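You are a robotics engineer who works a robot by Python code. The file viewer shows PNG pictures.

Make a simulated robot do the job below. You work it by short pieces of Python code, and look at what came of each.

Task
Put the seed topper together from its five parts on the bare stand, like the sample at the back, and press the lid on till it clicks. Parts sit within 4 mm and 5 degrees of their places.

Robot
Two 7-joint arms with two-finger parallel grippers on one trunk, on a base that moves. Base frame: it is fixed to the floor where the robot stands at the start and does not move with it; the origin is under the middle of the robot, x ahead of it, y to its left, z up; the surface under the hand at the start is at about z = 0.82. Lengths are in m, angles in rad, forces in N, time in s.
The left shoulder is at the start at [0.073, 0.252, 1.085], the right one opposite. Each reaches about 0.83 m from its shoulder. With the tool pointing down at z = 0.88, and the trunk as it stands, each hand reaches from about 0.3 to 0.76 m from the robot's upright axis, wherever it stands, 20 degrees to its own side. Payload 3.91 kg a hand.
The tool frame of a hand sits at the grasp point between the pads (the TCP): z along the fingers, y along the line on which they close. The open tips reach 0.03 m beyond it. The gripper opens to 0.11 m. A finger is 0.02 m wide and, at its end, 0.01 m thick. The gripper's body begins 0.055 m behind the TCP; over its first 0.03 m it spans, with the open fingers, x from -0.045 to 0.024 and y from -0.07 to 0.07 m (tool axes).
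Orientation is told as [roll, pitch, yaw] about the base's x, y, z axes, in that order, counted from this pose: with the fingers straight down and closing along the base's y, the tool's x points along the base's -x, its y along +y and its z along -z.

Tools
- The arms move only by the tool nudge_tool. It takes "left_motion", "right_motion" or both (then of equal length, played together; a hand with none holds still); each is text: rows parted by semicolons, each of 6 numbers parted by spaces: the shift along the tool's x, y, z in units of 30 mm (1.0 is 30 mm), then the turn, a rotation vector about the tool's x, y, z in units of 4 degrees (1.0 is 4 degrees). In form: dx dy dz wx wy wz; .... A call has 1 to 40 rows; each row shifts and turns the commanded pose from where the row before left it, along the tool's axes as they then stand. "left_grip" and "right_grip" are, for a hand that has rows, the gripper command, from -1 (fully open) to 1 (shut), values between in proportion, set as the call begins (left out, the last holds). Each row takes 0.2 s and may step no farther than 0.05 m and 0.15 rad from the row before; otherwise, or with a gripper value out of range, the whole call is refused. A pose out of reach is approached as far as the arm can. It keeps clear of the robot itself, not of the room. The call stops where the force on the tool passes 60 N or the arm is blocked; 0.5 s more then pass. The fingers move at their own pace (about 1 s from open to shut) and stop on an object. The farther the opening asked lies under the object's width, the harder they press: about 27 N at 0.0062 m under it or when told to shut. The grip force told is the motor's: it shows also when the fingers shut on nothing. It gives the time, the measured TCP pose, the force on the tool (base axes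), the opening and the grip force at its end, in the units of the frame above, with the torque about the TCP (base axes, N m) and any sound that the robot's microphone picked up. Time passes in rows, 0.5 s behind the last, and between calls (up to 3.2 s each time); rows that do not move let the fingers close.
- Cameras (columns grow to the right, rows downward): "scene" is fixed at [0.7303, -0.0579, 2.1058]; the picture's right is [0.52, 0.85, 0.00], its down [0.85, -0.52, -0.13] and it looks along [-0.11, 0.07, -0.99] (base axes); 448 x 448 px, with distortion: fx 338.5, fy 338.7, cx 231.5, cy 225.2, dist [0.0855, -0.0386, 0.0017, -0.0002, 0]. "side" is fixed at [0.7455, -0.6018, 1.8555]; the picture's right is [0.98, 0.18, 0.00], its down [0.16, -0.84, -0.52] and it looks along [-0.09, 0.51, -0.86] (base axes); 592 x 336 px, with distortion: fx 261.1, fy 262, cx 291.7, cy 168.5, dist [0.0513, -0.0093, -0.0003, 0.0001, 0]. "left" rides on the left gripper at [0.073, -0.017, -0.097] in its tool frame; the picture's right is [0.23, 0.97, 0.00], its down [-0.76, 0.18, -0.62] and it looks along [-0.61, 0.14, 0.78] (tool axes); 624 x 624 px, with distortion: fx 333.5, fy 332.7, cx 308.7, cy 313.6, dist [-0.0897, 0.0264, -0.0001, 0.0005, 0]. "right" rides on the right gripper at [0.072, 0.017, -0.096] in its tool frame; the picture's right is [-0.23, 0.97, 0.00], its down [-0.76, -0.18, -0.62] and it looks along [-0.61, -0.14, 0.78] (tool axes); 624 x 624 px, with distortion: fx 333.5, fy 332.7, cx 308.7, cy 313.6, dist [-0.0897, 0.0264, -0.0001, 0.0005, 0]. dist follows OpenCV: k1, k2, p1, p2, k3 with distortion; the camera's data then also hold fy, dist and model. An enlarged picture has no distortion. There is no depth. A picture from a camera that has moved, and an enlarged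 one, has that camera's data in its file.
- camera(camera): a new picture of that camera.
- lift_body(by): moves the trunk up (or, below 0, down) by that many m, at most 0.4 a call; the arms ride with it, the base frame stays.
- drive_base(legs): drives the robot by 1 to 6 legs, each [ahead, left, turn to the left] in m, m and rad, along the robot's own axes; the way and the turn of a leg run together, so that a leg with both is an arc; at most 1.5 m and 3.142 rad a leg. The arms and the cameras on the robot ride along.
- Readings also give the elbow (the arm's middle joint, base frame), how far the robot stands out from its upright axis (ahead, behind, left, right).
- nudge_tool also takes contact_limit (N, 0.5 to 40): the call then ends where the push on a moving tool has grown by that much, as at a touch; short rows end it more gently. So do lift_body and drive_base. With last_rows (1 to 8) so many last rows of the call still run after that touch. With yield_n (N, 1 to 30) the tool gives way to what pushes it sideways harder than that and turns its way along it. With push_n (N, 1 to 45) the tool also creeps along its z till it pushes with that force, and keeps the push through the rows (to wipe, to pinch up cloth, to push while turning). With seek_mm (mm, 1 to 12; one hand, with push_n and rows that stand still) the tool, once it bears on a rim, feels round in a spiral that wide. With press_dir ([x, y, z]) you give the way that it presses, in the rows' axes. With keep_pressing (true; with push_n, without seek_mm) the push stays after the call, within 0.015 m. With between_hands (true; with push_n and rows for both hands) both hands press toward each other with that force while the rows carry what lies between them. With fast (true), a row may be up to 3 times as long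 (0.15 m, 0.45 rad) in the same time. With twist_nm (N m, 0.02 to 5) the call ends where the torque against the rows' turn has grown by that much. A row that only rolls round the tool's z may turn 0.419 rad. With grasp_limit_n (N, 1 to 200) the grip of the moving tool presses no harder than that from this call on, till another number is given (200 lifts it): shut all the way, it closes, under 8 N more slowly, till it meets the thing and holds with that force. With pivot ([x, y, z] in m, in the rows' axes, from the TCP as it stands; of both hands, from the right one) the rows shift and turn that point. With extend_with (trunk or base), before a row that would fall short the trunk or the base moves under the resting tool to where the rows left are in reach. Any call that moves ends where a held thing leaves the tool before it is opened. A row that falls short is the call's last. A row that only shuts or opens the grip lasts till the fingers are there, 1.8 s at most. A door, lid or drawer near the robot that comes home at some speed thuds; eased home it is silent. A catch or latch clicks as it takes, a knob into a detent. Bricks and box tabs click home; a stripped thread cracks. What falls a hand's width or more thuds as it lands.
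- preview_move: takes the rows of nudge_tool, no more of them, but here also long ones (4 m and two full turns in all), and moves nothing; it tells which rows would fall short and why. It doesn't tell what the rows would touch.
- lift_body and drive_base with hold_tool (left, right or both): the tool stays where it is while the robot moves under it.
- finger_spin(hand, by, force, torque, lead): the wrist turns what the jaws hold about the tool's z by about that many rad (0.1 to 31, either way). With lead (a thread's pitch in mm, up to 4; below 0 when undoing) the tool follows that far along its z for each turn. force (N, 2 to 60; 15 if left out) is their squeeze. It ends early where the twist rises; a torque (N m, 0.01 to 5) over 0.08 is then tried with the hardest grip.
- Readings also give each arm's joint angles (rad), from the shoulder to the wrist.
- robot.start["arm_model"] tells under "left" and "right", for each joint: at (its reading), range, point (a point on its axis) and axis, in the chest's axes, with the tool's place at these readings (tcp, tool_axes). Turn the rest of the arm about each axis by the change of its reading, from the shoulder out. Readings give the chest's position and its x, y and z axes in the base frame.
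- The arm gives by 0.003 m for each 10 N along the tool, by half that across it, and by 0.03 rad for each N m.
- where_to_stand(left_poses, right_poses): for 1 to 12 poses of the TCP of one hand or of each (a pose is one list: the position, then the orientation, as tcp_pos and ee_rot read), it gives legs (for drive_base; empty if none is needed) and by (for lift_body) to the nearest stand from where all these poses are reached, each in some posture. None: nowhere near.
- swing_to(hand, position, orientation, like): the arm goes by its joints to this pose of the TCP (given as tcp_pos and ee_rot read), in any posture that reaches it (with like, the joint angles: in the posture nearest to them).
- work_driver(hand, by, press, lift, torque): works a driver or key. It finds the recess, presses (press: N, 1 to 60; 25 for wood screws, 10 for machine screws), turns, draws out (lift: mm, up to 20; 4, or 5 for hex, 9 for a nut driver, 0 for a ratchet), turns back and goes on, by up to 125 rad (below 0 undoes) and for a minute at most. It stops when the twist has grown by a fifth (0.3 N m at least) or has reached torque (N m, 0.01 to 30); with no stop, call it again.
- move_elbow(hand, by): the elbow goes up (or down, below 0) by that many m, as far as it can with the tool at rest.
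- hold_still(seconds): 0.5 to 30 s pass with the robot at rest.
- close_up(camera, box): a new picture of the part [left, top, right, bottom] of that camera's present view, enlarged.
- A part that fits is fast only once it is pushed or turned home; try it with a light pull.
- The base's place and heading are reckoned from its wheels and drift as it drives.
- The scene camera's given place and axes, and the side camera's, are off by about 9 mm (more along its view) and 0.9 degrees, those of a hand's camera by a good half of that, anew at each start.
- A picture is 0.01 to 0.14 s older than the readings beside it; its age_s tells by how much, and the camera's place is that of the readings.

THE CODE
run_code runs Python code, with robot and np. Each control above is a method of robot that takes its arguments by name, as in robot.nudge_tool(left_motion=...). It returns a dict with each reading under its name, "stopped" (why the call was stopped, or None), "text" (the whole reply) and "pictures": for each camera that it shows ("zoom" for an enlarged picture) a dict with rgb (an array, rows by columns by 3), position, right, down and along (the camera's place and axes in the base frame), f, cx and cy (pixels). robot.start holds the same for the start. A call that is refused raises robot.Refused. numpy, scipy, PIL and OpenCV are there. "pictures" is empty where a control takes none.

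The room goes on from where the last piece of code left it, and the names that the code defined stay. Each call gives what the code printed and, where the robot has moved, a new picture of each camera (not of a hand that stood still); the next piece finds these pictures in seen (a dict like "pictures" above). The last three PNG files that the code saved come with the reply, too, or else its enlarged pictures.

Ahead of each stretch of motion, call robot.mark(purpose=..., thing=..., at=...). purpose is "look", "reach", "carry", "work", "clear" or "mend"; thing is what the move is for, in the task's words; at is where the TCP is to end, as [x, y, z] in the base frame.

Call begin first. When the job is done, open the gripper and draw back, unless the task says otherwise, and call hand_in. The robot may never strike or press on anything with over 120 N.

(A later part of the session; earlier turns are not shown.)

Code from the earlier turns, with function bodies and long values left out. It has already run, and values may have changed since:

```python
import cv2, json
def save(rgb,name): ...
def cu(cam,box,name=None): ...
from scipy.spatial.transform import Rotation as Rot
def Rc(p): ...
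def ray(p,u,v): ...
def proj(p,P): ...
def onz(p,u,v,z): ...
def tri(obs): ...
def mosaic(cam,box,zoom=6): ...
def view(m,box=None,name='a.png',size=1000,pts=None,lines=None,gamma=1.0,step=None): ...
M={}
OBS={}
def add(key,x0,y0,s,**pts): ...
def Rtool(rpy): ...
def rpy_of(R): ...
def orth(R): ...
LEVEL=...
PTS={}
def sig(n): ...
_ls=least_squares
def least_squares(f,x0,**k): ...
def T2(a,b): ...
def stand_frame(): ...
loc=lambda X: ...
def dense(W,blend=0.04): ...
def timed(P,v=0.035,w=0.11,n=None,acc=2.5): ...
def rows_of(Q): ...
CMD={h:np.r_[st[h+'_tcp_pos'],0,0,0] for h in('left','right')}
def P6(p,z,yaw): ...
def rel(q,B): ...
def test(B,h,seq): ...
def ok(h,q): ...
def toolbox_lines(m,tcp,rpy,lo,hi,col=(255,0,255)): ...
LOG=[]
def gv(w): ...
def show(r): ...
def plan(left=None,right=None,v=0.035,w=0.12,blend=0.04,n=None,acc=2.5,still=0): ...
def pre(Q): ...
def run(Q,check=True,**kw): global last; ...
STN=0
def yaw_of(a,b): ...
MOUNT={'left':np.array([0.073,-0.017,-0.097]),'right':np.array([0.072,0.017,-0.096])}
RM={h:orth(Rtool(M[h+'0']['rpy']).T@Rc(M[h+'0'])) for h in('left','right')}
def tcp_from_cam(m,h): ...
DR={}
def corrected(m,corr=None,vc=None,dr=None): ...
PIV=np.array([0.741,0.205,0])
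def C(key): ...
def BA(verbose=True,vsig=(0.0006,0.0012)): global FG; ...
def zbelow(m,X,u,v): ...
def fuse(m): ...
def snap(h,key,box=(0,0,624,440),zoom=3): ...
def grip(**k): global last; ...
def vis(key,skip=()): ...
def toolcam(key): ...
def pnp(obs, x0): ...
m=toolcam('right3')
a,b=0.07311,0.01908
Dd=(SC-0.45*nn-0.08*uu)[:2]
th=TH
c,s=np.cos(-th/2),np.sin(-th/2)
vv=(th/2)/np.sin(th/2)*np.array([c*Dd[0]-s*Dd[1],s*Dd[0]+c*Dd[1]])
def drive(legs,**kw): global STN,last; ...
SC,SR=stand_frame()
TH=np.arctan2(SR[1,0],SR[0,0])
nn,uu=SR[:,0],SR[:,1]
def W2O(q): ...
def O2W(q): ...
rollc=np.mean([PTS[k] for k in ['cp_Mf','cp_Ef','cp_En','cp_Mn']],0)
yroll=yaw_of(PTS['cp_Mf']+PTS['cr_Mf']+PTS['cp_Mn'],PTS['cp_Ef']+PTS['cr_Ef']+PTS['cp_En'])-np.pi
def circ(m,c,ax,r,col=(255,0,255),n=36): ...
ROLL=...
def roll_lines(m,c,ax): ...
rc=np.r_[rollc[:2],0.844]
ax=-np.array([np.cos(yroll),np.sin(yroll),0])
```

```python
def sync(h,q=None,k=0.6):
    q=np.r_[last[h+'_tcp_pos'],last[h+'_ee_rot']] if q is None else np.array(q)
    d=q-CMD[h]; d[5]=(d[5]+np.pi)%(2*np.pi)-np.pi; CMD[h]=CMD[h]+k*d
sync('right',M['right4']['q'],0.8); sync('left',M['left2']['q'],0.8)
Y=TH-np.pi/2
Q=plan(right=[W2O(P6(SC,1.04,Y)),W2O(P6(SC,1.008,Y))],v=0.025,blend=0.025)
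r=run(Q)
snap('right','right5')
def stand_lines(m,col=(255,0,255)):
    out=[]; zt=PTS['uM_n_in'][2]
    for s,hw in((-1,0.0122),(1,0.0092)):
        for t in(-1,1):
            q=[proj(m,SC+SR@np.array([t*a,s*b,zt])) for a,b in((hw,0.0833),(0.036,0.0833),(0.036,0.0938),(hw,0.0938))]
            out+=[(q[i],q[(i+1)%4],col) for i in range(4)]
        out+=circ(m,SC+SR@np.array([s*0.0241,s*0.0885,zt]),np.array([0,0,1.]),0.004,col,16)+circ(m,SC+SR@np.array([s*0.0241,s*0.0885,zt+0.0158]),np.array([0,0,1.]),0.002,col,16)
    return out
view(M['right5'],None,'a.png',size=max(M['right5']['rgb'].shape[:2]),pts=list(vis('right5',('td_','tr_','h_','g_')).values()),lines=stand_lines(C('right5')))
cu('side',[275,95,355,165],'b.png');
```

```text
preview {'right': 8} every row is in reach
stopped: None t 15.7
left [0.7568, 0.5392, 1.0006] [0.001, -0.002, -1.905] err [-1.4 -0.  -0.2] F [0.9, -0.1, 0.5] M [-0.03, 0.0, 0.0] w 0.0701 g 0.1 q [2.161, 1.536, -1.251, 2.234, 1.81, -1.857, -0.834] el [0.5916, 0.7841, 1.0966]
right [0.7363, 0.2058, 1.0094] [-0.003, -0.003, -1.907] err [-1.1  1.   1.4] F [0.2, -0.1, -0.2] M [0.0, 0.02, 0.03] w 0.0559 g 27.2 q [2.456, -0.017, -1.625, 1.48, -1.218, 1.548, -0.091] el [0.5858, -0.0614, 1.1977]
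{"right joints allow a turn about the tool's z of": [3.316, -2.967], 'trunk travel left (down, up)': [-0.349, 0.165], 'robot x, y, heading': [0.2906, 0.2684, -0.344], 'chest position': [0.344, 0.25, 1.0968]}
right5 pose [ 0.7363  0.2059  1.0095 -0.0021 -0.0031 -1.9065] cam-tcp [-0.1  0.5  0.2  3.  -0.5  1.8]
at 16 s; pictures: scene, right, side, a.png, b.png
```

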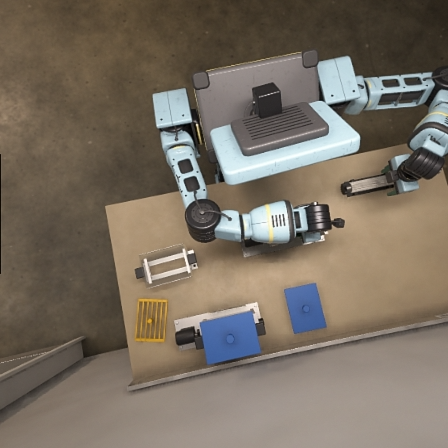

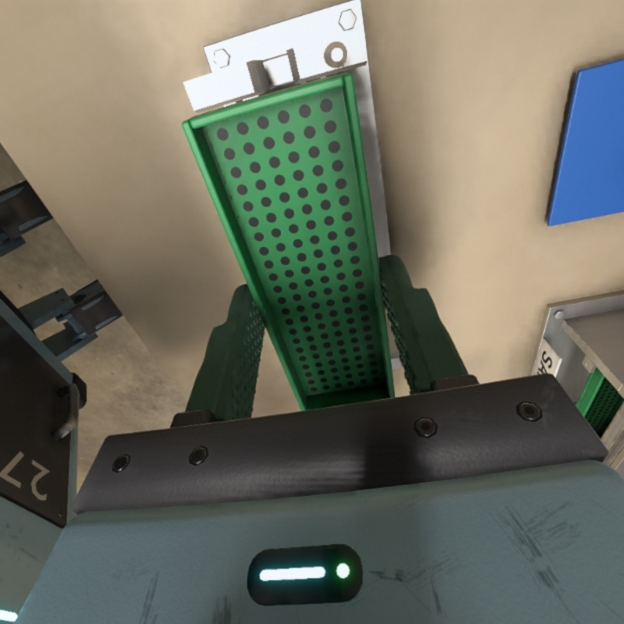

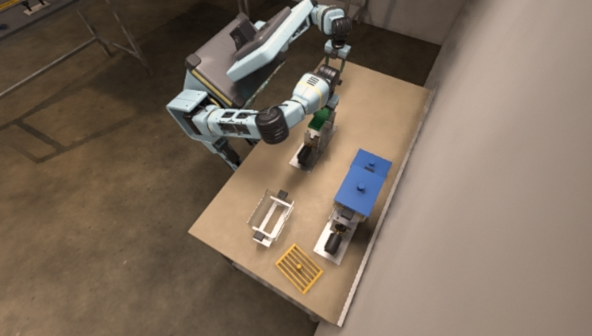

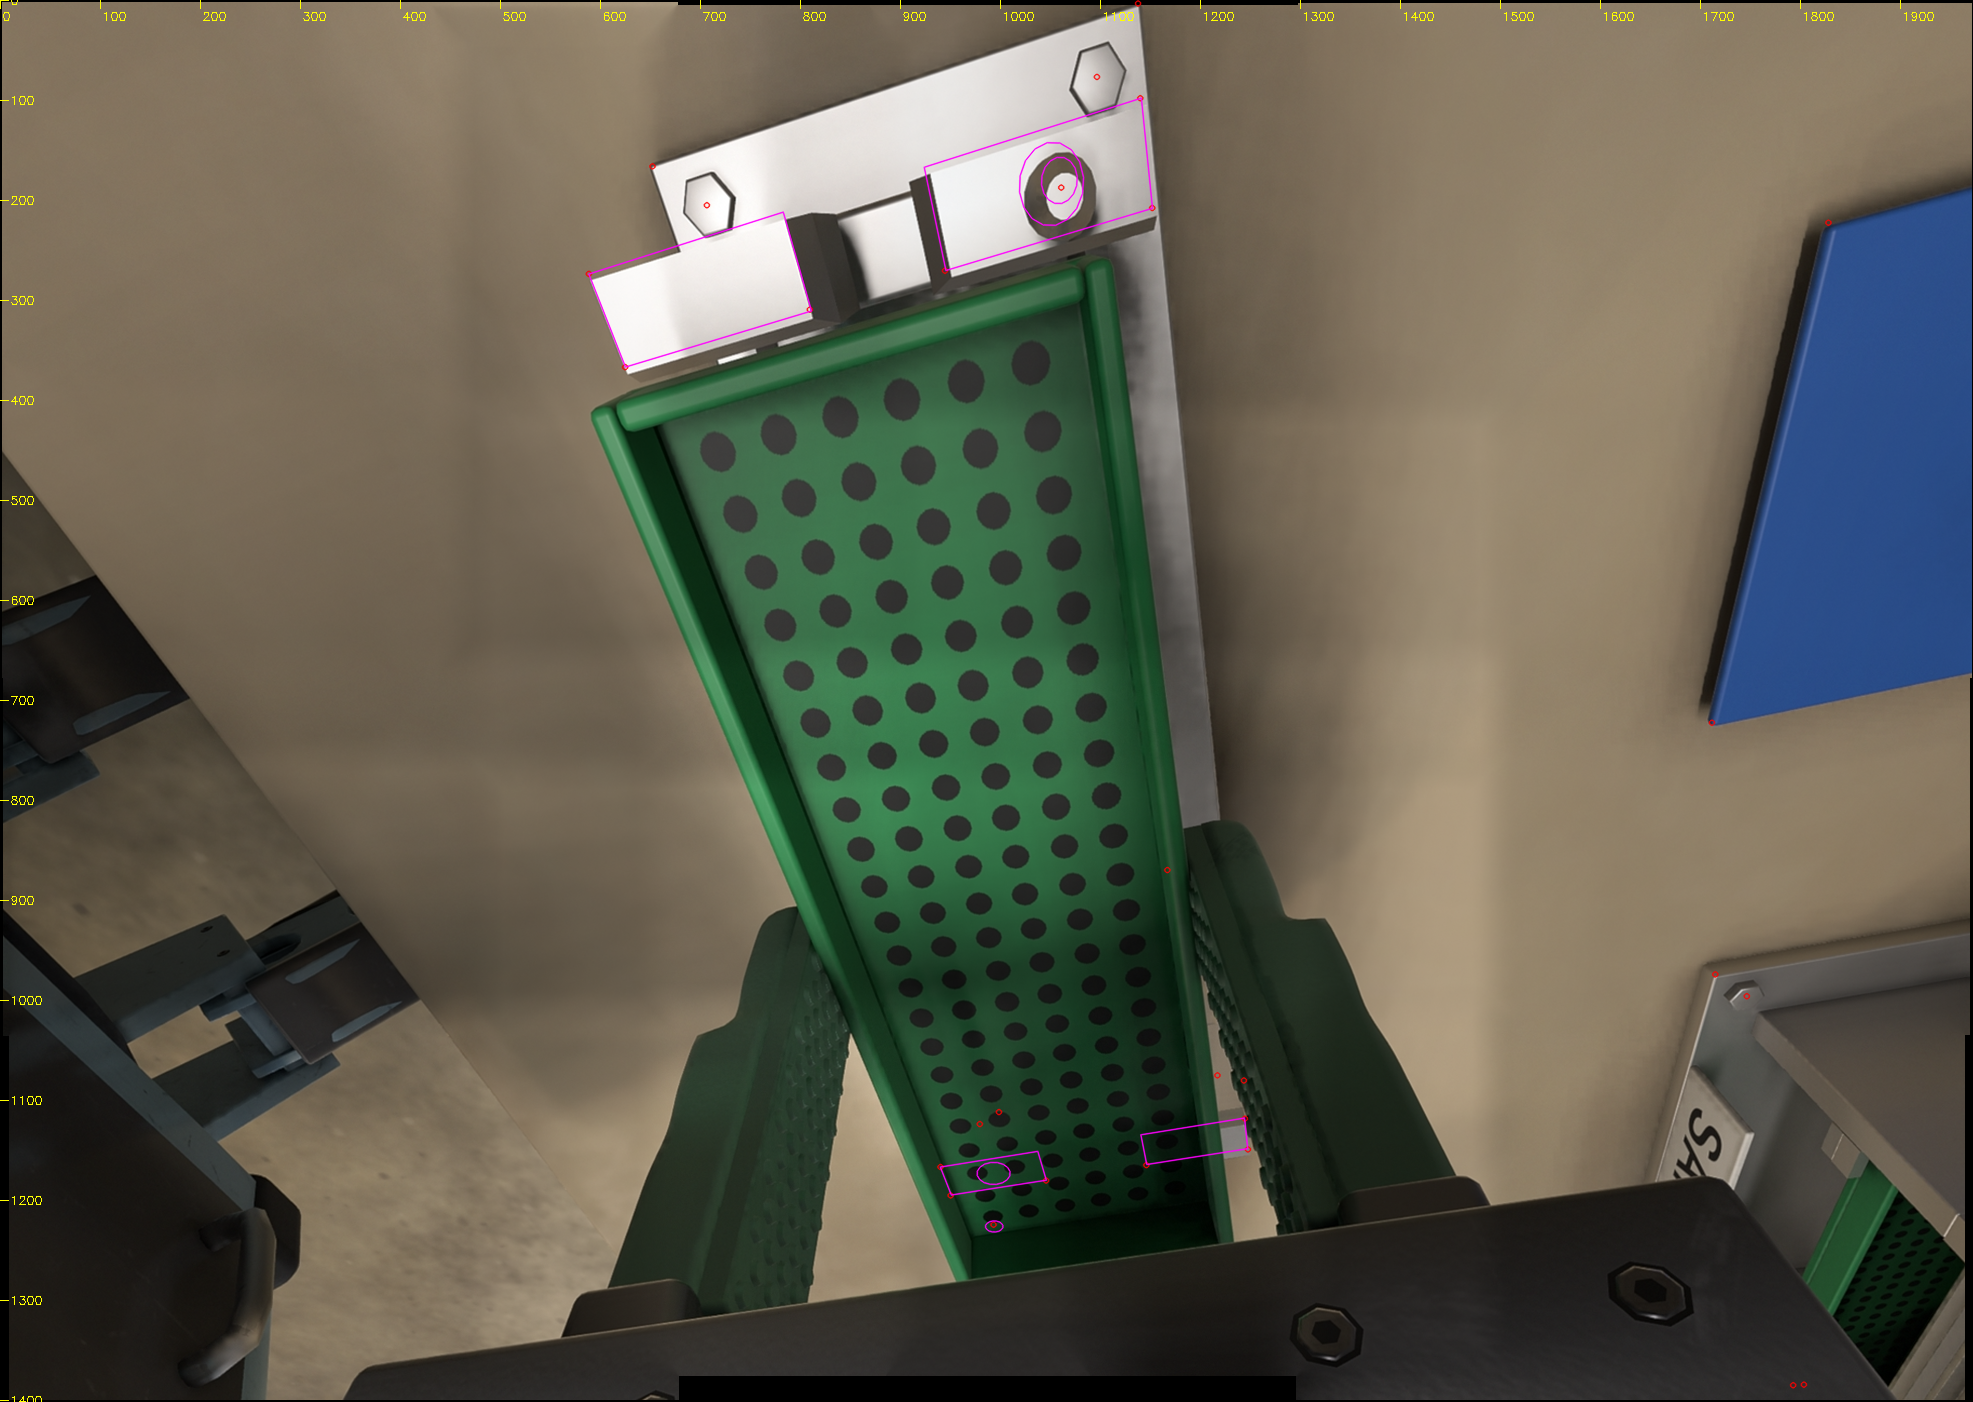

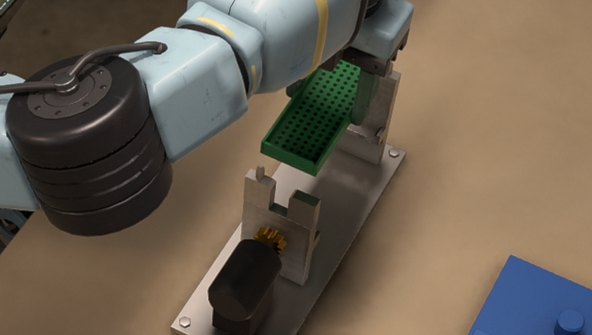

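```python
add('right5',0,0,1,uE_n_in=(628,374),uE_n_out=(591,280),sE_n_in=(813,318),sE_f_in=(951,277),uE_f_in=(1157,216),pinE=(1065,196.5),pl_En=(653,167),b_En=(708,205.5),b_Ef=(1098,77.5),l_En=(1828,226),l_Mn=(1711,725),spl_En=(1712,978),sb_En=(1745,999),uM_f_in=(1244,1121),uM_f_out=(1247,1154))
BA()
SC,SR=stand_frame(); TH=np.arctan2(SR[1,0],SR[0,0]); nn,uu=SR[:,0],SR[:,1]; Y=TH-np.pi/2; print(SC,TH,loc(PTS['pinM']),loc(PTS['pinE']),loc(PTS['uM_n_in']),loc(PTS['uE_n_in']))
def toolpose(key):
    # the tool's pose in the camera-fit frame, as that view shows it
    m=C(key); t=toolcam(key); R=Rc(m)@Rc(t).T; return np.r_[m['position']-R@t['position'],rpy_of(R)]
q=toolpose('right5'); print(q,W2O(q),CMD['right'])
R=Rtool(q[3:])@Rot.from_rotvec([0.0102,0.0013,-0.0029]).as_matrix(); c=q[:3]+Rtool(q[3:])@[-0.0002,-0.0002,0.0306]
for sx in(-1,1):
    for sy in(-1,1): print(loc(c+R@[sx*0.0812,sy*0.028,0.0045])*1000)
```

```text
scene [ -2.9  -3.4  -5.9 -12.1   1.7  -6.3] sd [1.8 1.6 2.3 1.2 1.3 1.9]
side [-4.  -1.1 -5.  -1.1 10.4 -3.1] sd [1.7 1.7 2.1 1.1 1.4 1.8]
left [ -5.3   2.5  -0.    2.3  -1.  -11.6] sd [0.4 0.7 1.2 2.4 1.8 1.8]
right [ -4.5  -7.4 -12.4   5.8  -1.8   1.1] sd [0.3 0.7 1.2 1.1 1.5 1.5]
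left0 [ 0.07  0.08 -0.02  0.1  -0.1   0.25]
left1 [-0.09  0.06 -0.17  0.15  0.36  0.05]
left2 [ 0.11 -0.01 -0.02  0.   -0.16 -0.14]
right0 [-0.13 -0.09 -0.43  0.36  0.44 -0.15]
right1 [ 0.17 -0.03  1.03 -0.22 -0.06 -0.31]
right3 [ 0.03 -0.01  0.05  0.22  0.38  0.09]
right4 [-0.2  -0.28 -0.05 -0.17 -0.01 -0.49]
right5 [ 0.09  0.29 -0.21 -0.12  0.21  0.88]
drift {1: array([ 2.4,  1.2, -0.8])} finger [0.0096 0.0553 0.0301] sd pinM [0.7687 0.7984 1.3774]
left0 rms 1.36 []
left1 rms 0.59 []
left2 rms 0.83 []
right0 rms 0.70 []
right1 rms 0.39 []
right3 rms 0.76 []
right4 rms 0.75 []
right5 rms 0.55 []
scene0 rms 0.44 []
side0 rms 0.49 []
[0.7397 0.2055 0.    ] -0.3339143409019223 [-0.024  -0.0878  0.9694] [0.0242 0.0878 0.9693] [-0.0359 -0.0832  0.9534] [-0.036   0.0832  0.9536]
[ 0.7388  0.2074  1.0093 -0.0022 -0.0033 -1.9064] [ 0.7364  0.2062  1.0093 -0.0022 -0.0033 -1.9056] [ 0.7374  0.2048  1.008   0.      0.     -1.9033]
[-29.6821 -79.9975 974.6996]
[ 26.3135 -79.9305 974.002 ]
[-29.8804  82.4021 974.3747]
[ 26.1152  82.4691 973.6771]
at 16 s; pictures: none, as the robot has not moved
```

```python
m=mosaic('right',(170,0,378,208),3); print(tcp_from_cam(m,'right'),M['right5']['qc'])
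def shift_between(m1,m2,box):
    # where the box of m1 lies in m2, in pixels of the same camera
    a=cv2.cvtColor(m1['rgb'][box[1]:box[3],box[0]:box[2]],cv2.COLOR_RGB2GRAY); b=cv2.cvtColor(m2['rgb'],cv2.COLOR_RGB2GRAY)
    s=cv2.matchTemplate(b,a,cv2.TM_CCOEFF_NORMED); _,v,_,p=cv2.minMaxLoc(s)
    return (p[0]-m2['cx'])-(box[0]-m1['cx']),(p[1]-m2['cy'])-(box[1]-m1['cy']),v
print(shift_between(M['right5'],m,[780,140,1120,250]))
```

```text
[ 0.7362  0.2063  1.0096  0.     -0.0035 -1.9052] [ 0.7362  0.2063  1.0096  0.     -0.0035 -1.9052]
(np.float64(0.0), np.float64(0.0), 0.9963362216949463)
at 16 s; pictures: 673_zoom.png
```

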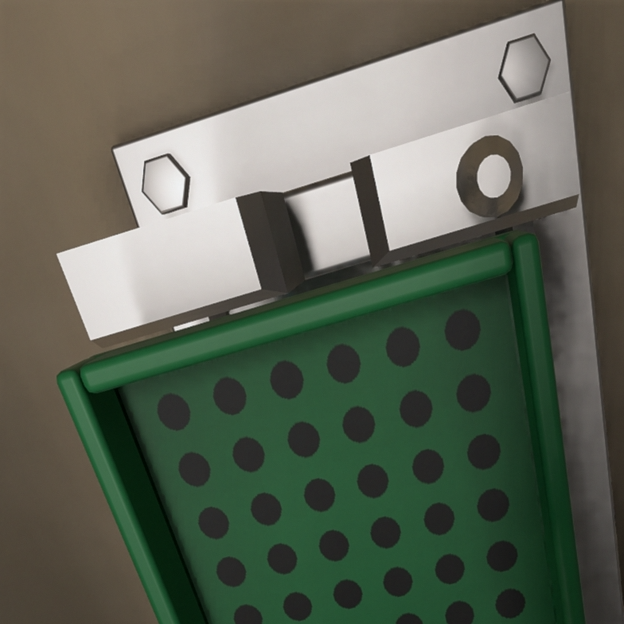

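```python
sync('right',W2O(toolpose('right5')),0.85)
tg=SC+0.0002*uu+0.0002*nn
Q=plan(right=[W2O(P6(tg,0.998,Y)),W2O(P6(tg,0.925,Y))],v=0.005,blend=0.005,acc=1)
r=run(Q,contact_limit=5)
snap('right','right6',box=(130,0,624,390))
view(M['right6'],None,'a.png',size=max(M['right6']['rgb'].shape[:2]),pts=list(vis('right6',('td_','tr_','h_','g_')).values()),lines=stand_lines(C('right6')))
cu('side',[275,95,355,165],'b.png');
```

```text
preview {'right': 18} every row is in reach
stopped: None t 19.7
left [0.7567, 0.5392, 1.0007] [0.001, -0.002, -1.905] err [-1.5 -0.  -0.1] F [-0.5, 0.2, -0.7] M [-0.03, 0.01, 0.0] w 0.0701 g 0.0 q [2.161, 1.536, -1.251, 2.234, 1.81, -1.857, -0.834] el [0.5916, 0.7841, 1.0966]
right [0.7374, 0.202, 0.9245] [0.001, 0.004, -1.907] err [-0.1 -2.4 -0.5] F [-0.1, -0.2, 0.0] M [-0.01, 0.05, 0.01] w 0.056 g 26.5 q [2.339, -0.012, -1.742, 1.543, -1.332, 1.401, -0.059] el [0.5942, -0.0687, 1.1576]
{"right joints allow a turn about the tool's z of": [3.316, -2.967], 'trunk travel left (down, up)': [-0.349, 0.165], 'robot x, y, heading': [0.2906, 0.2684, -0.344], 'chest position': [0.344, 0.2499, 1.0968]}
right6 pose [ 0.7376  0.2023  0.9241  0.001   0.0044 -1.9067] cam-tcp [ 0.6  1.1 -1.4  0.   1.4  1.1]
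at 20 s; pictures: scene, right, side, a.png, b.png
```

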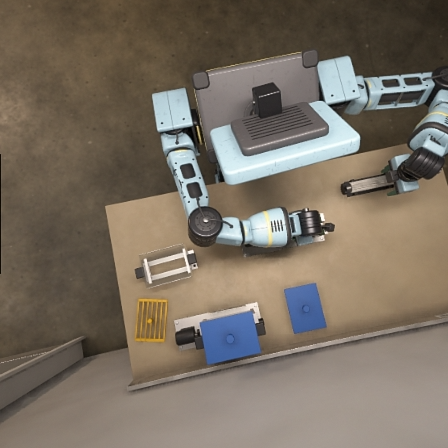

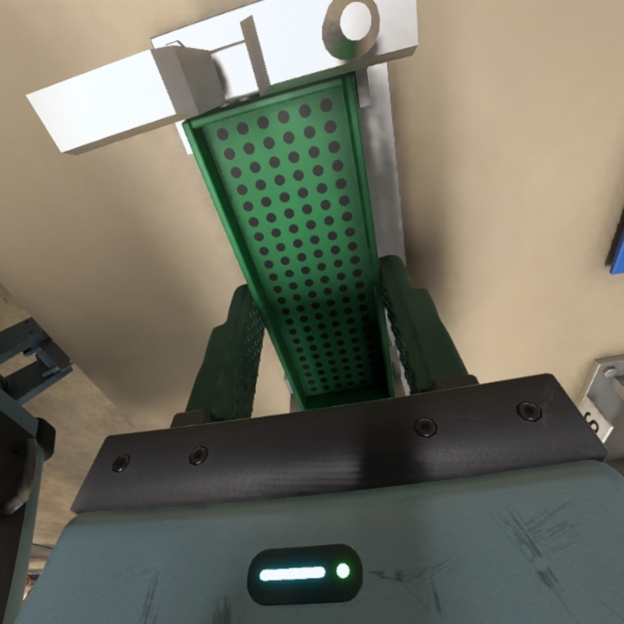

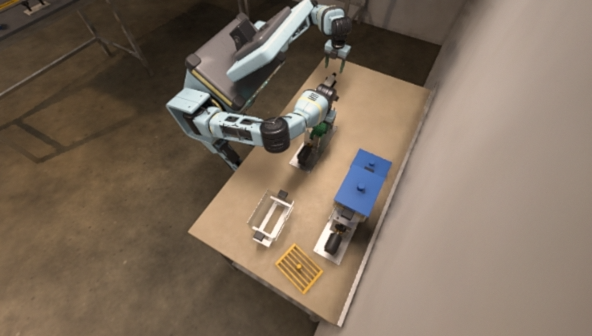

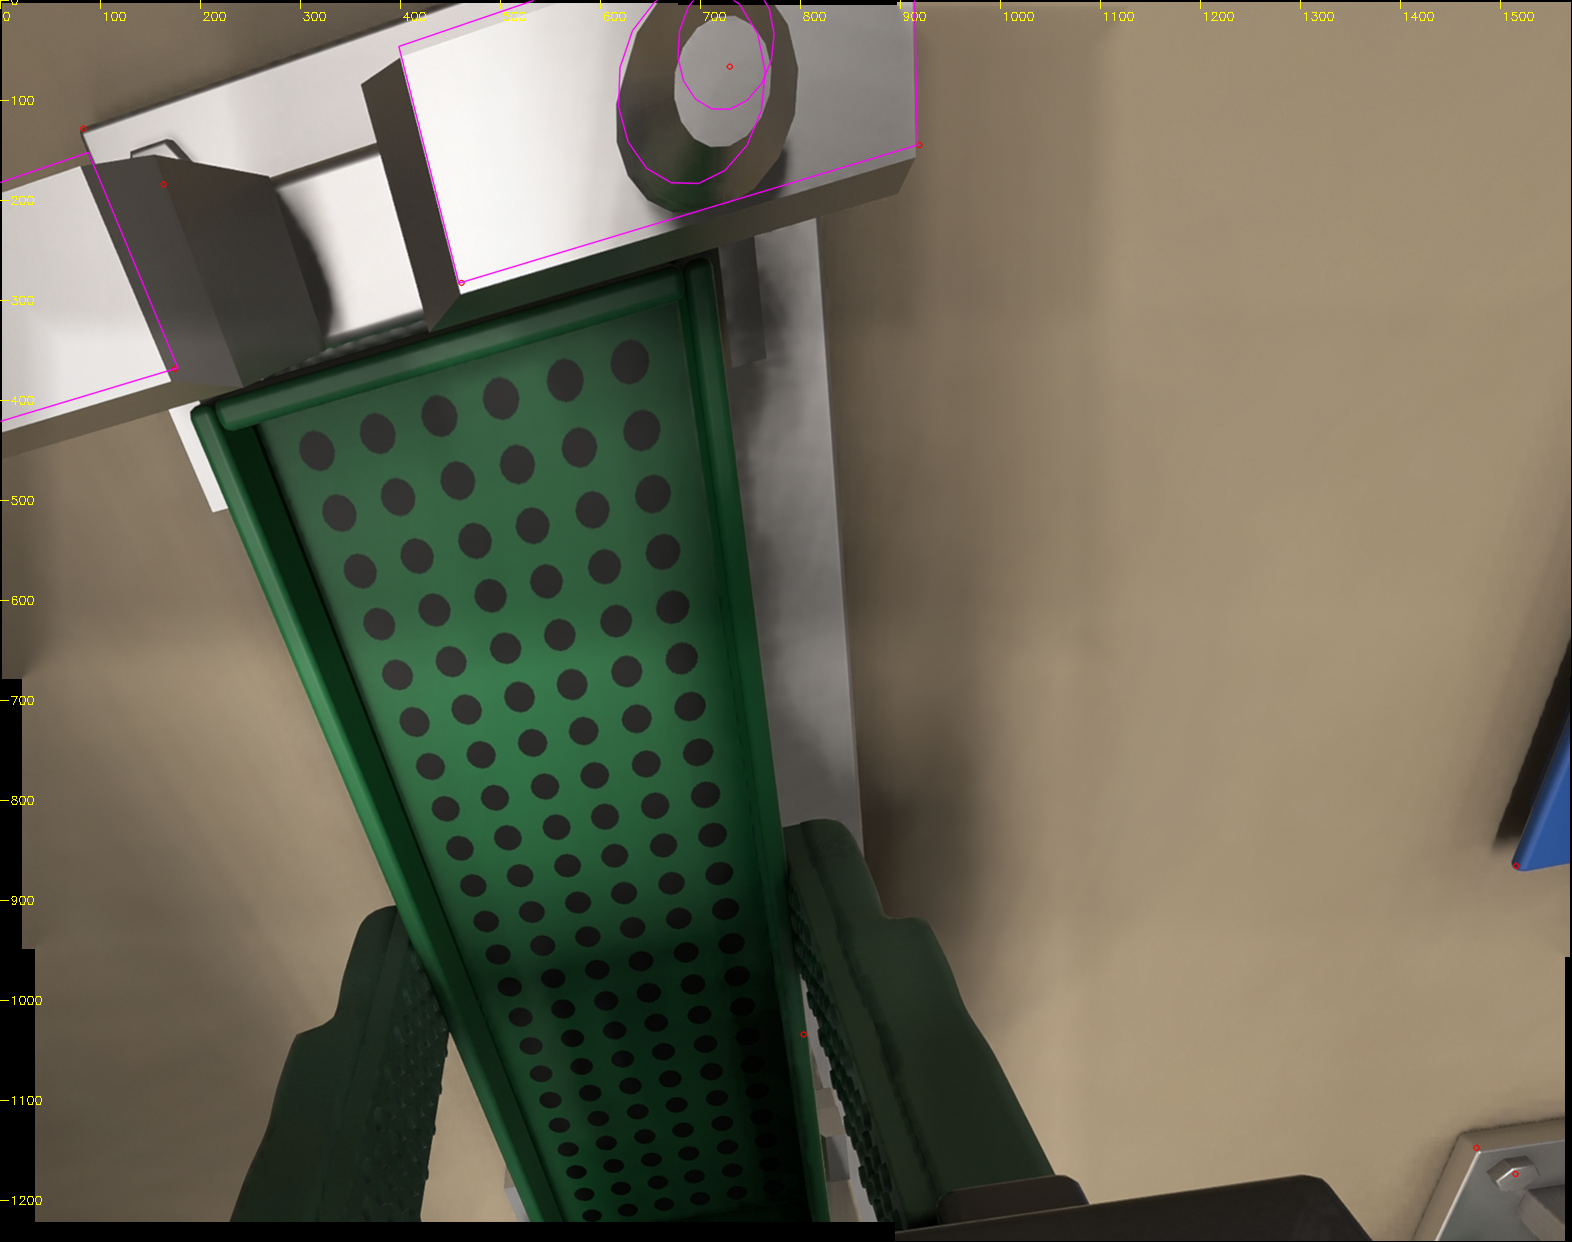

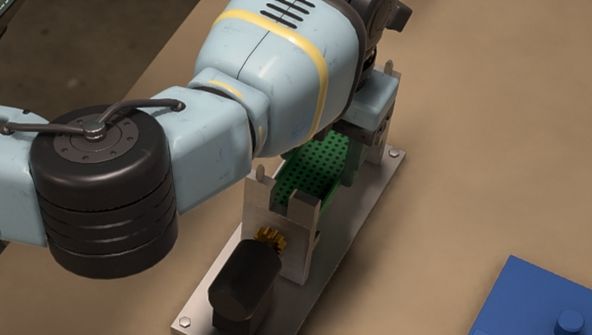

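```python
add('right6',0,0,1,sE_n_in=(171,380),sE_f_in=(461,293),uE_f_in=(916,156),pinE=(723,81),pl_En=(83,132),l_Mn=(1517,870),spl_En=(1479,1152),sb_En=(1518,1177))
def locate(key,obs=None):
    # tool pose from this one view of known points (weak pull to the reading)
    t=toolcam(key); q0=O2W(M[key]['q']); obs=obs or {n:o[key] for n,o in OBS.items() if key in o}
    def cam(q):
        R=Rtool(q[3:]); RR=R@Rc(t); m=dict(t); m.update(position=q[:3]+R@t['position'],right=RR[:,0],down=RR[:,1],along=RR[:,2]); return m
    def res(q):
        m=cam(q); r=[]
        for n,uv in obs.items():
            dep=(PTS[n]-m['position'])@m['along']; r.append((proj(m,PTS[n])-uv)/np.hypot(1.2,0.00015*m['f']/dep))
        return np.r_[np.concatenate(r),(q-q0)/np.repeat([0.002,0.002],3)]
    s=_ls(res,q0,x_scale=0.001); print('locate rms',np.sqrt(np.mean(s.fun[:-6]**2)).round(2),'vs reading',np.round((s.x-q0)*1000,1)); return s.x,cam(s.x)
q,_=locate('right6'); print(q,W2O(q),CMD['right'])
R=Rtool(q[3:])@Rot.from_rotvec([0.0102,0.0013,-0.0029]).as_matrix(); c=q[:3]+Rtool(q[3:])@[-0.0002,-0.0002,0.0306]
for sx in(-1,1):
    for sy in(-1,1): print(loc(c+R@[sx*0.0812,sy*0.028,0.0045])*1000)
```

```text
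locate rms 0.5 vs reading [ 0.4  0.4 -0.6 -1.5  0.8 -0.3]
[ 0.7403  0.2039  0.9234 -0.0005  0.0052 -1.9078] [ 0.7379  0.2027  0.9234 -0.0005  0.0052 -1.907 ] [ 0.7375  0.2044  0.925   0.      0.     -1.9039]
[-27.1533 -82.4258 888.1166]
[ 28.8435 -82.4326 887.5169]
[-27.1222  79.9707 889.1779]
[ 28.8746  79.9639 888.5782]
at 20 s; pictures: none, as the robot has not moved
```

```python
c0=CMD['right'].copy(); d=np.r_[-0.0005*nn+0.0006*uu,0,0,0]
Q=plan(right=[c0+d+[0,0,-0.003,0,0,0],c0+d+[0,0,-0.0125,0,0,0]],v=0.002,blend=0.001,acc=1)
r=run(Q,contact_limit=4); print(r['text'])
```

```text
preview {'right': 8} every row is in reach
stopped: stopped in row 8 (right hand): the force on the tool changed by as much as was asked; the commanded pose now lies on the row's line, as far along as the tool got t 21.9
left [0.7566, 0.5392, 1.0006] [0.0, -0.002, -1.905] err [-1.6 -0.  -0.2] F [0.4, 0.8, -0.9] M [0.0, 0.0, 0.0] w 0.0701 g 0.0 q [2.161, 1.536, -1.251, 2.234, 1.81, -1.857, -0.834] el [0.5916, 0.7841, 1.0966]
right [0.737, 0.2031, 0.914] [0.003, -0.002, -1.904] err [0. 0. 0.] F [-0.2, 0.0, 0.2] M [-0.05, 0.05, 0.01] w 0.056 g 27.1 q [2.327, -0.019, -1.758, 1.545, -1.349, 1.393, -0.052] el [0.5964, -0.0646, 1.1496]
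{"right joints allow a turn about the tool's z of": [3.142, -2.967], 'trunk travel left (down, up)': [-0.349, 0.165], 'robot x, y, heading': [0.2906, 0.2684, -0.344], 'chest position': [0.3439, 0.2499, 1.0968], 'stopped in row 8 (right hand)': "the force on the tool changed by as much as was asked; the commanded pose now lies on the row's line, as far along as the tool got"}
clock: 21.9
left_tcp_pos: [0.7566, 0.5392, 1.0006]
left_ee_rot: [0.0, -0.002, -1.905]
left_wrist_force: [0.4, 0.8, -0.9]
left_moment: [0.0, 0.0, 0.0]
left_width: 0.0701
left_gripper_force: 0.0
left_joint angles: [2.161, 1.536, -1.251, 2.234, 1.81, -1.857, -0.834]
left_elbow: [0.5916, 0.7841, 1.0966]
right_tcp_pos: [0.737, 0.2031, 0.914]
right_ee_rot: [0.003, -0.002, -1.904]
right_wrist_force: [-0.2, 0.0, 0.2]
right_moment: [-0.05, 0.05, 0.01]
right_width: 0.056
right_gripper_force: 27.1
right_joint angles: [2.327, -0.019, -1.758, 1.545, -1.349, 1.393, -0.052]
right_elbow: [0.5964, -0.0646, 1.1496]
right joints allow a turn about the tool's z of: [3.142, -2.967]
trunk travel left (down, up): [-0.349, 0.165]
robot x, y, heading: [0.2906, 0.2684, -0.344]
stands out: [0.5, 0.306, 0.652, 0.309]
chest position: [0.3439, 0.2499, 1.0968]
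chest axes: [[0.8104, -0.285, -0.512], [0.3318, 0.9434, 0.0], [0.483, -0.1698, 0.859]]
stopped in row 8 (right hand): the force on the tool changed by as much as was asked; the commanded pose now lies on the row's line, as far along as the tool got
at 22 s; pictures: scene, right, side
```

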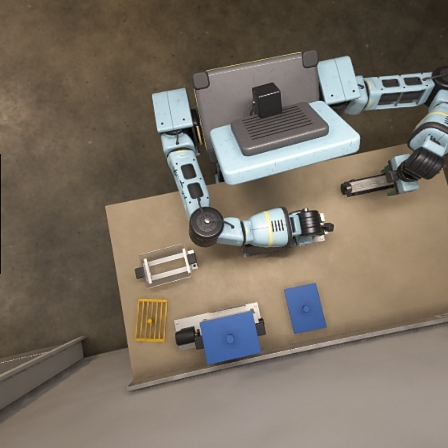

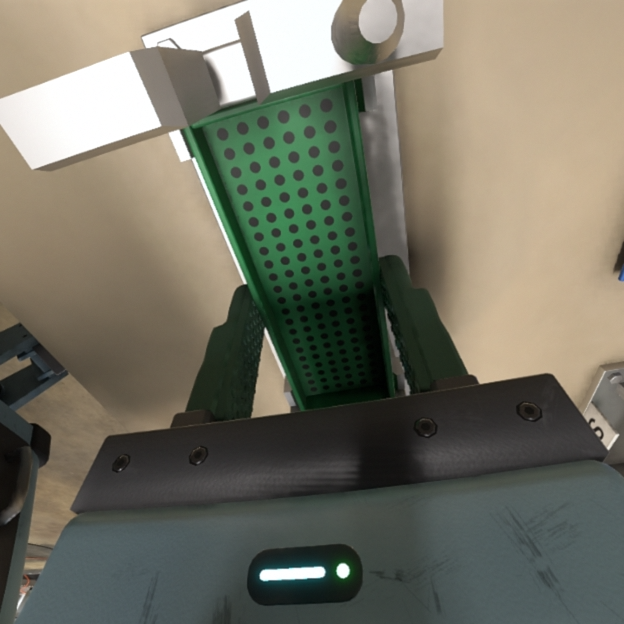

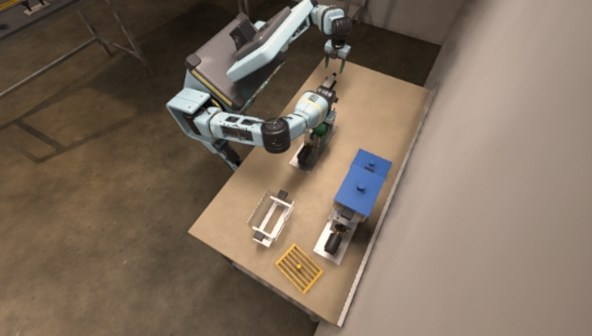

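```python
def base(): return np.array(last['robot x, y, heading'])
def from_rel(q):
    b=base(); c,s=np.cos(b[2]),np.sin(b[2]); return np.array([b[0]+c*q[0]-s*q[1],b[1]+s*q[0]+c*q[1],q[2],q[3],q[4],q[5]+b[2]])
def lead(Q,k=3): return {h:np.vstack([q[0]]*k+[q]) for h,q in Q.items()}
def mark(p,t,at): robot.mark(purpose=p,thing=t,at=[float(x) for x in at[:3]])
park=from_rel([0.47,-0.27,1.02,0,0,-np.pi/2+0.05])
c0=CMD['right'].copy()
Q=lead(plan(right=[P6(c0,1.035,c0[5]),park],blend=0.035))
mark('clear','green sieve tray',park)
r=run(Q,right_grip=gv(0.07))
rollc=np.mean([PTS[k] for k in ['cp_Mf','cp_Ef','cp_En','cp_Mn']],0); yroll=yaw_of(PTS['cp_Mf']+PTS['cr_Mf']+PTS['cp_Mn'],PTS['cp_Ef']+PTS['cr_Ef']+PTS['cp_En'])-np.pi
if r['stopped'] is None:
    sync('left',k=0.5)
    g=W2O(P6(rollc-0.002*uu,0.859,yroll))
    Q=plan(left=[g+[0,0,0.06,0,0,0],g],v=0.03,blend=0.04)
    mark('reach','fluted roller',g)
    r=run(Q)
    snap('left','left3',box=(104,0,520,400))
    rc=np.r_[rollc[:2],0.8437]; ax=-np.array([np.cos(yroll),np.sin(yroll),0])
    ROLL=[(-0.110,0.022),(-0.0995,0.022),(-0.0995,0.009),(-0.0805,0.009),(-0.0805,0.02),(0.0805,0.02),(0.0805,0.0063),(0.0995,0.0063),(0.0995,0.0115),(0.1145,0.0115)]
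    view(M['left3'],None,'a.png',size=max(M['left3']['rgb'].shape[:2]),gamma=0.8,lines=roll_lines(C('left3'),rc,ax))
    M['scene1']=mosaic('scene',[258,195,333,270]); view(M['scene1'],None,'b.png',size=2*max(M['scene1']['rgb'].shape[:2]))
```

```text
preview {'right': 19} every row is in reach
stopped: None t 26.3
left [0.7567, 0.5391, 1.0007] [0.001, -0.002, -1.905] err [-1.5 -0.1 -0.1] F [-0.7, 0.0, 0.2] M [0.03, -0.01, -0.01] w 0.0701 g 0.1 q [2.161, 1.538, -1.251, 2.234, 1.81, -1.857, -0.834] el [0.5898, 0.7812, 1.0979]
right [0.6405, -0.1441, 1.0189] [0.001, 0.006, -1.868] err [-1.5  0.2 -1.1] F [0.6, 0.3, 0.5] M [0.03, 0.01, -0.03] w 0.0698 g 0.1 q [2.464, 0.97, -1.635, 1.93, -1.299, 1.709, -0.639] el [0.3796, -0.3019, 1.1567]
{"right joints allow a turn about the tool's z of": [3.665, -2.269], 'trunk travel left (down, up)': [-0.349, 0.165], 'robot x, y, heading': [0.2906, 0.2684, -0.344], 'chest position': [0.3439, 0.2498, 1.0969]}
preview {'left': 8} every row is in reach
stopped: None t 28.3
left [0.732, 0.5537, 0.8571] [0.0, 0.0, -1.905] err [ 1.   1.1 -1.9] F [-0.4, 1.5, -0.2] M [-0.03, 0.01, -0.03] w 0.0701 g 0.0 q [1.855, 1.676, -1.473, 2.363, 1.482, -1.443, -0.874] el [0.5527, 0.8015, 1.0892]
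right [0.6405, -0.1438, 1.019] [0.0, 0.007, -1.861] err [-1.5  0.5 -1. ] F [-0.5, 0.6, -0.7] M [-0.01, 0.0, 0.0] w 0.0698 g 0.0 q [2.464, 0.969, -1.635, 1.93, -1.299, 1.71, -0.646] el [0.3802, -0.2998, 1.1604]
{"left joints allow a turn about the tool's z of": [2.094, -3.84], 'trunk travel left (down, up)': [-0.349, 0.165], 'robot x, y, heading': [0.2906, 0.2684, -0.344], 'chest position': [0.3439, 0.2499, 1.0969]}
left3 pose [ 0.732   0.5534  0.8574 -0.0002 -0.0012 -1.9057] cam-tcp [ 0.1 -0.9  1.1 -0.7 -4.  -2.2]
at 28 s; pictures: scene, right, left, side, a.png, b.png
```

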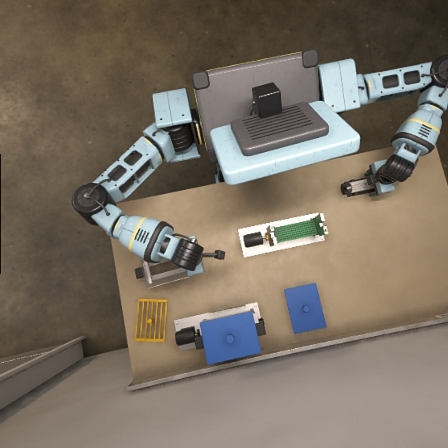

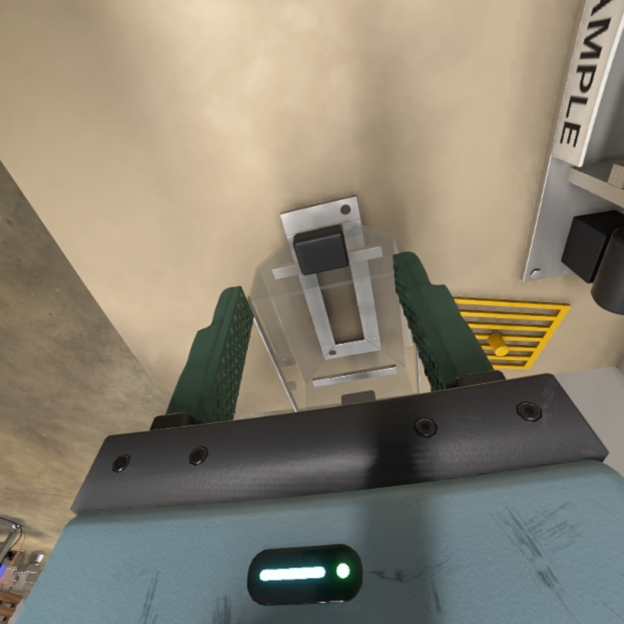

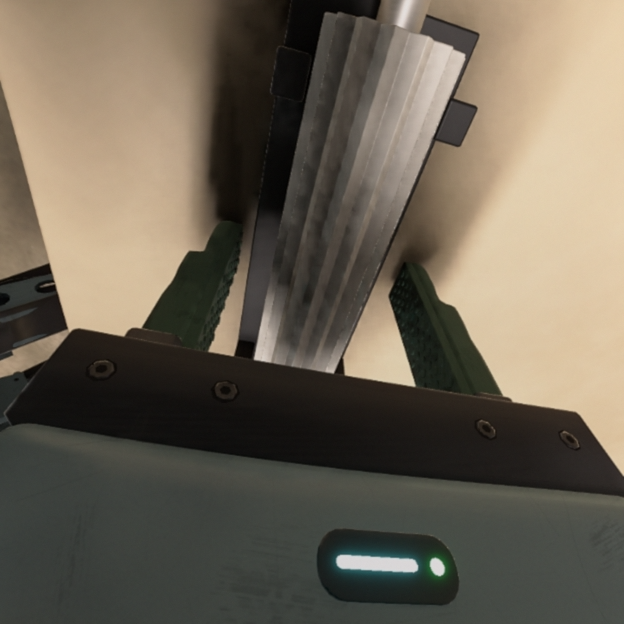

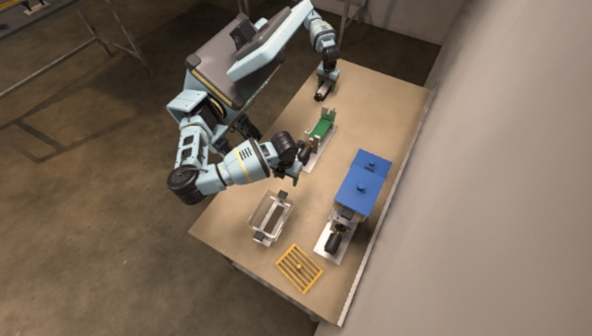

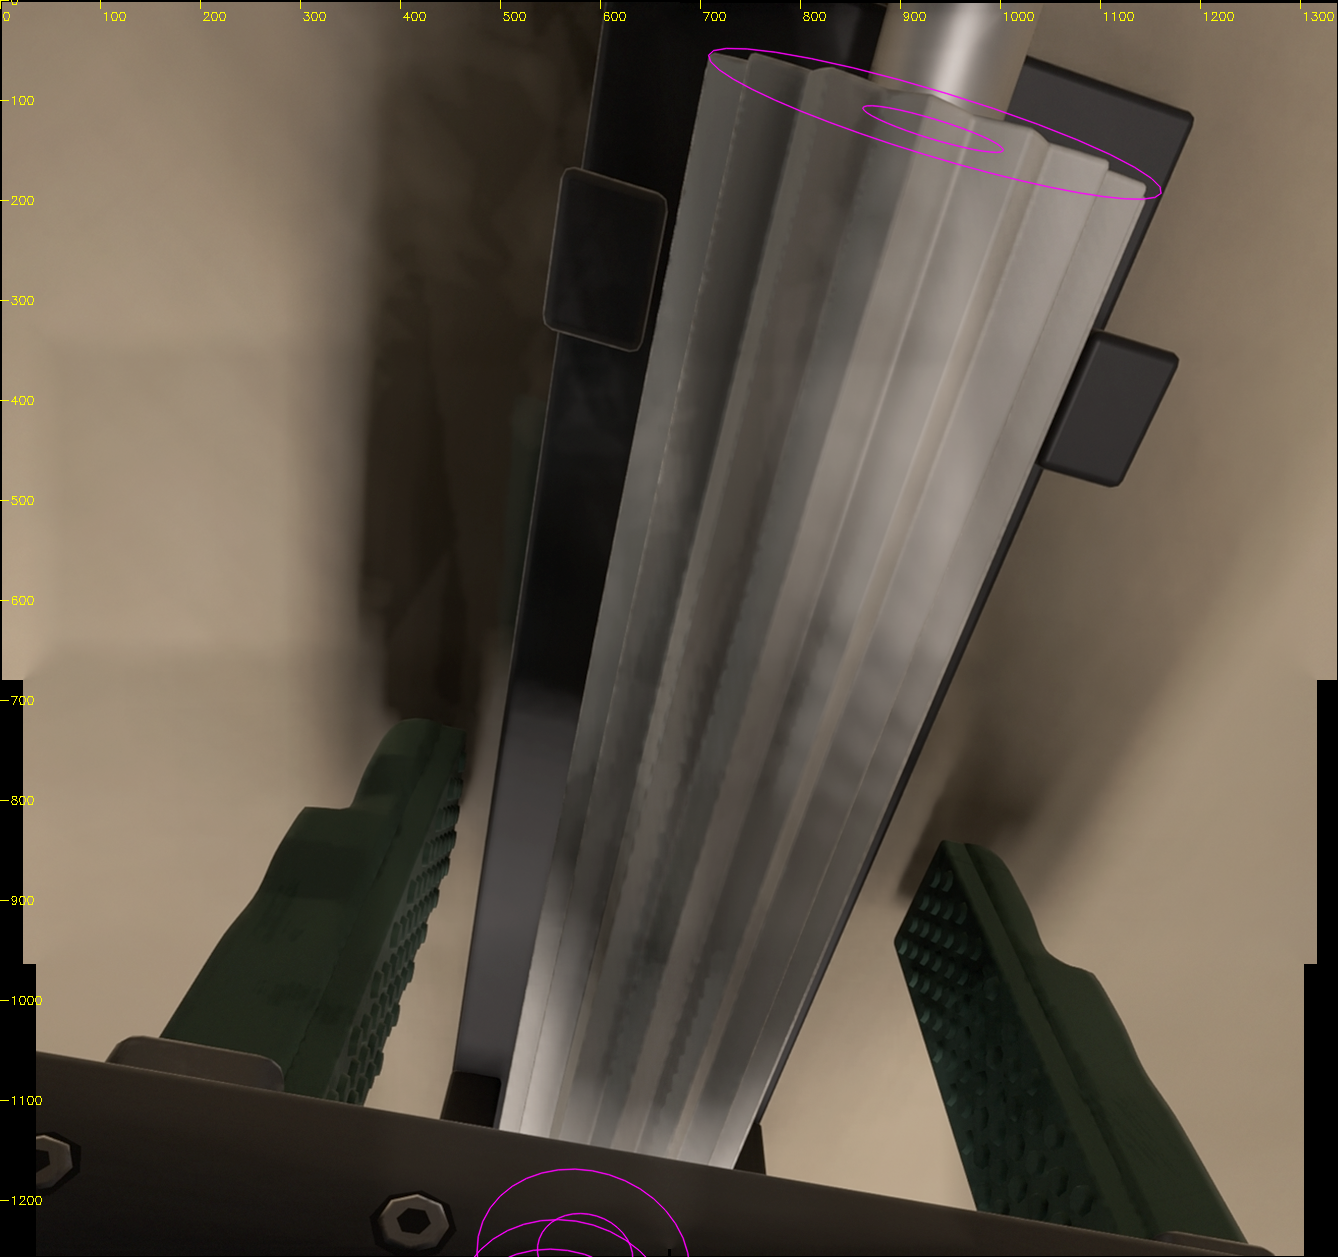

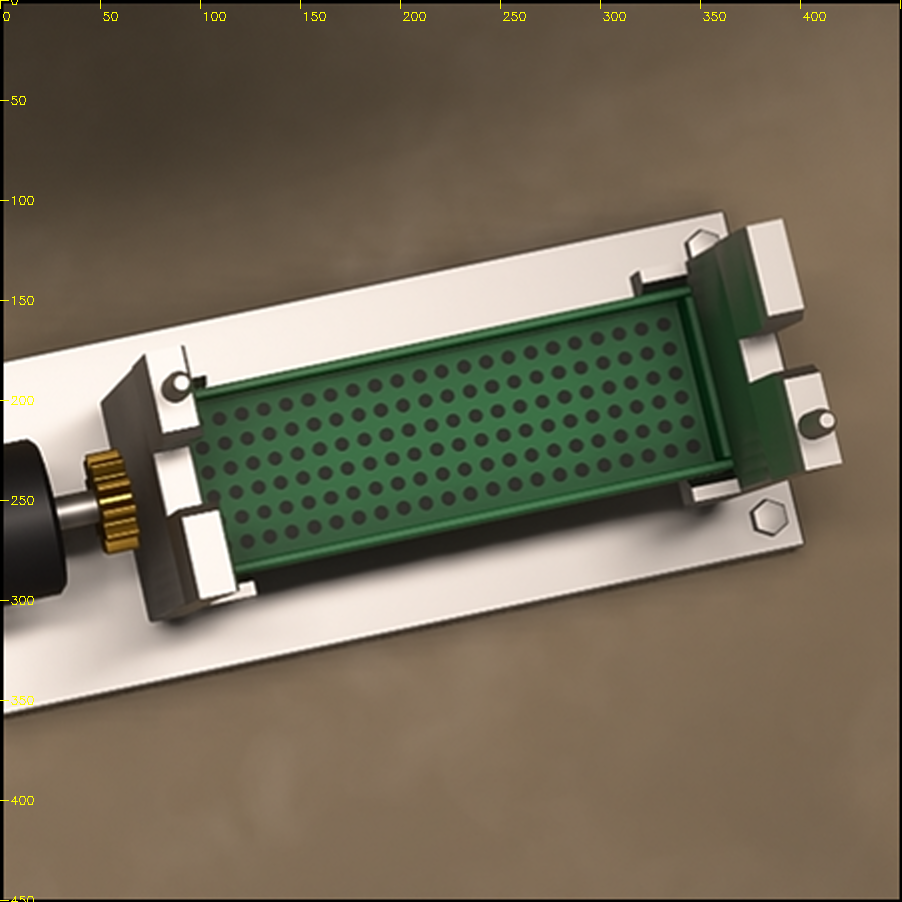

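```python
r=grip(left=1)
if 0.034<r['left_width']<0.044:
    snap('left','left4',box=(208,0,520,400))
    c0=CMD['left'].copy(); tg=SC-0.0008*uu
    Q=plan(left=[P6(c0,0.90,c0[5]),P6(c0[:3]-0.02*uu+0.02*nn,1.035,c0[5]),W2O(P6(tg,1.035,Y)),W2O(P6(tg,0.997,Y))],v=0.03,blend=[0,0.01,0.07,0.03,0])
    mark('carry','fluted roller',W2O(P6(tg,0.942,Y)))
    print(np.array([loc(q[:3]) for q in Q['left']]))
    r=run(Q)
    snap('left','left5')
    view(M['left5'],None,'a.png',size=max(M['left5']['rgb'].shape[:2]),pts=list(vis('left5',('td_','tr_','h_','g_')).values()),lines=stand_lines(C('left5')),gamma=0.8)
    M['side2']=mosaic('side',[270,95,369,151]); view(M['side2'],None,'b.png',size=2*max(M['side2']['rgb'].shape[:2]))
    M['scene2']=mosaic('scene',[250,195,325,270]); view(M['scene2'],None,'c.png',size=2*max(M['scene2']['rgb'].shape[:2]))
```

```text
stopped: None t 29.1
left [0.7316, 0.554, 0.857] [-0.002, -0.002, -1.899] err [ 0.6  1.4 -2. ] F [-1.8, 0.5, 0.7] M [-0.03, -0.02, -0.02] w 0.0389 g 26.8 q [1.854, 1.677, -1.471, 2.363, 1.482, -1.443, -0.867] el [0.5513, 0.8029, 1.0904]
right [0.6406, -0.1438, 1.0189] [0.0, 0.005, -1.861] err [-1.4  0.5 -1.1] F [0.7, 0.5, 0.2] M [0.0, 0.0, 0.0] w 0.0698 g 0.1 q [2.464, 0.969, -1.635, 1.93, -1.299, 1.71, -0.646] el [0.3802, -0.2998, 1.1604]
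{"left joints allow a turn about the tool's z of": [2.094, -3.84], 'trunk travel left (down, up)': [-0.349, 0.165], 'robot x, y, heading': [0.2906, 0.2684, -0.344], 'chest position': [0.344, 0.2499, 1.0969]}
left4 pose [ 0.731   0.554   0.8576 -0.0018 -0.0027 -1.8989] cam-tcp [-2.   0.2  2.1  0.5 -2.3  0.5]
[[-0.122   0.3252  0.859 ]
 [-0.122   0.3252  0.8648]
 [-0.122   0.3252  0.8822]
 [-0.1206  0.3237  0.9097]
 [-0.1163  0.3195  0.9381]
 [-0.1121  0.3153  0.9666]
 [-0.107   0.3079  0.9941]
 [-0.0995  0.2921  1.0171]
 [-0.0905  0.2684  1.0307]
 [-0.0812  0.2413  1.035 ]
 [-0.0722  0.2137  1.035 ]
 [-0.0632  0.186   1.035 ]
 [-0.0543  0.1584  1.035 ]
 [-0.0453  0.1308  1.035 ]
 [-0.0363  0.1031  1.035 ]
 [-0.0273  0.0755  1.035 ]
 [-0.0183  0.0479  1.035 ]
 [-0.0093  0.0203  1.0347]
 [-0.0026 -0.0003  1.0199]
 [-0.0019 -0.0027  1.0028]
 [-0.0019 -0.0027  0.997 ]]
preview {'left': 20} every row is in reach
stopped: None t 33.4
left [0.7362, 0.204, 0.9975] [0.0, -0.002, -1.899] err [-0.8  0.5  0.5] F [-0.3, 0.0, -3.2] M [-0.02, 0.0, -0.07] w 0.0389 g 27.0 q [2.25, 0.489, -1.419, 1.918, 1.765, -1.73, -0.106] el [0.7738, 0.5035, 1.1338]
right [0.6407, -0.1438, 1.0186] [0.0, 0.005, -1.861] err [-1.3  0.5 -1.4] F [-0.7, -0.7, 0.3] M [0.03, -0.01, -0.01] w 0.0698 g 0.0 q [2.475, 0.969, -1.649, 1.93, -1.295, 1.702, -0.648] el [0.3801, -0.2989, 1.1614]
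{"left joints allow a turn about the tool's z of": [2.793, -3.142], 'trunk travel left (down, up)': [-0.349, 0.165], 'robot x, y, heading': [0.2906, 0.2684, -0.344], 'chest position': [0.3441, 0.2499, 1.0969]}
left5 pose [ 0.7356  0.2041  0.9976 -0.0005 -0.0029 -1.8993] cam-tcp [-1.9  0.2  0.4 -1.8 -2.9 -1. ]
at 33 s; pictures: scene, left, side, a.png, b.png, c.png
```

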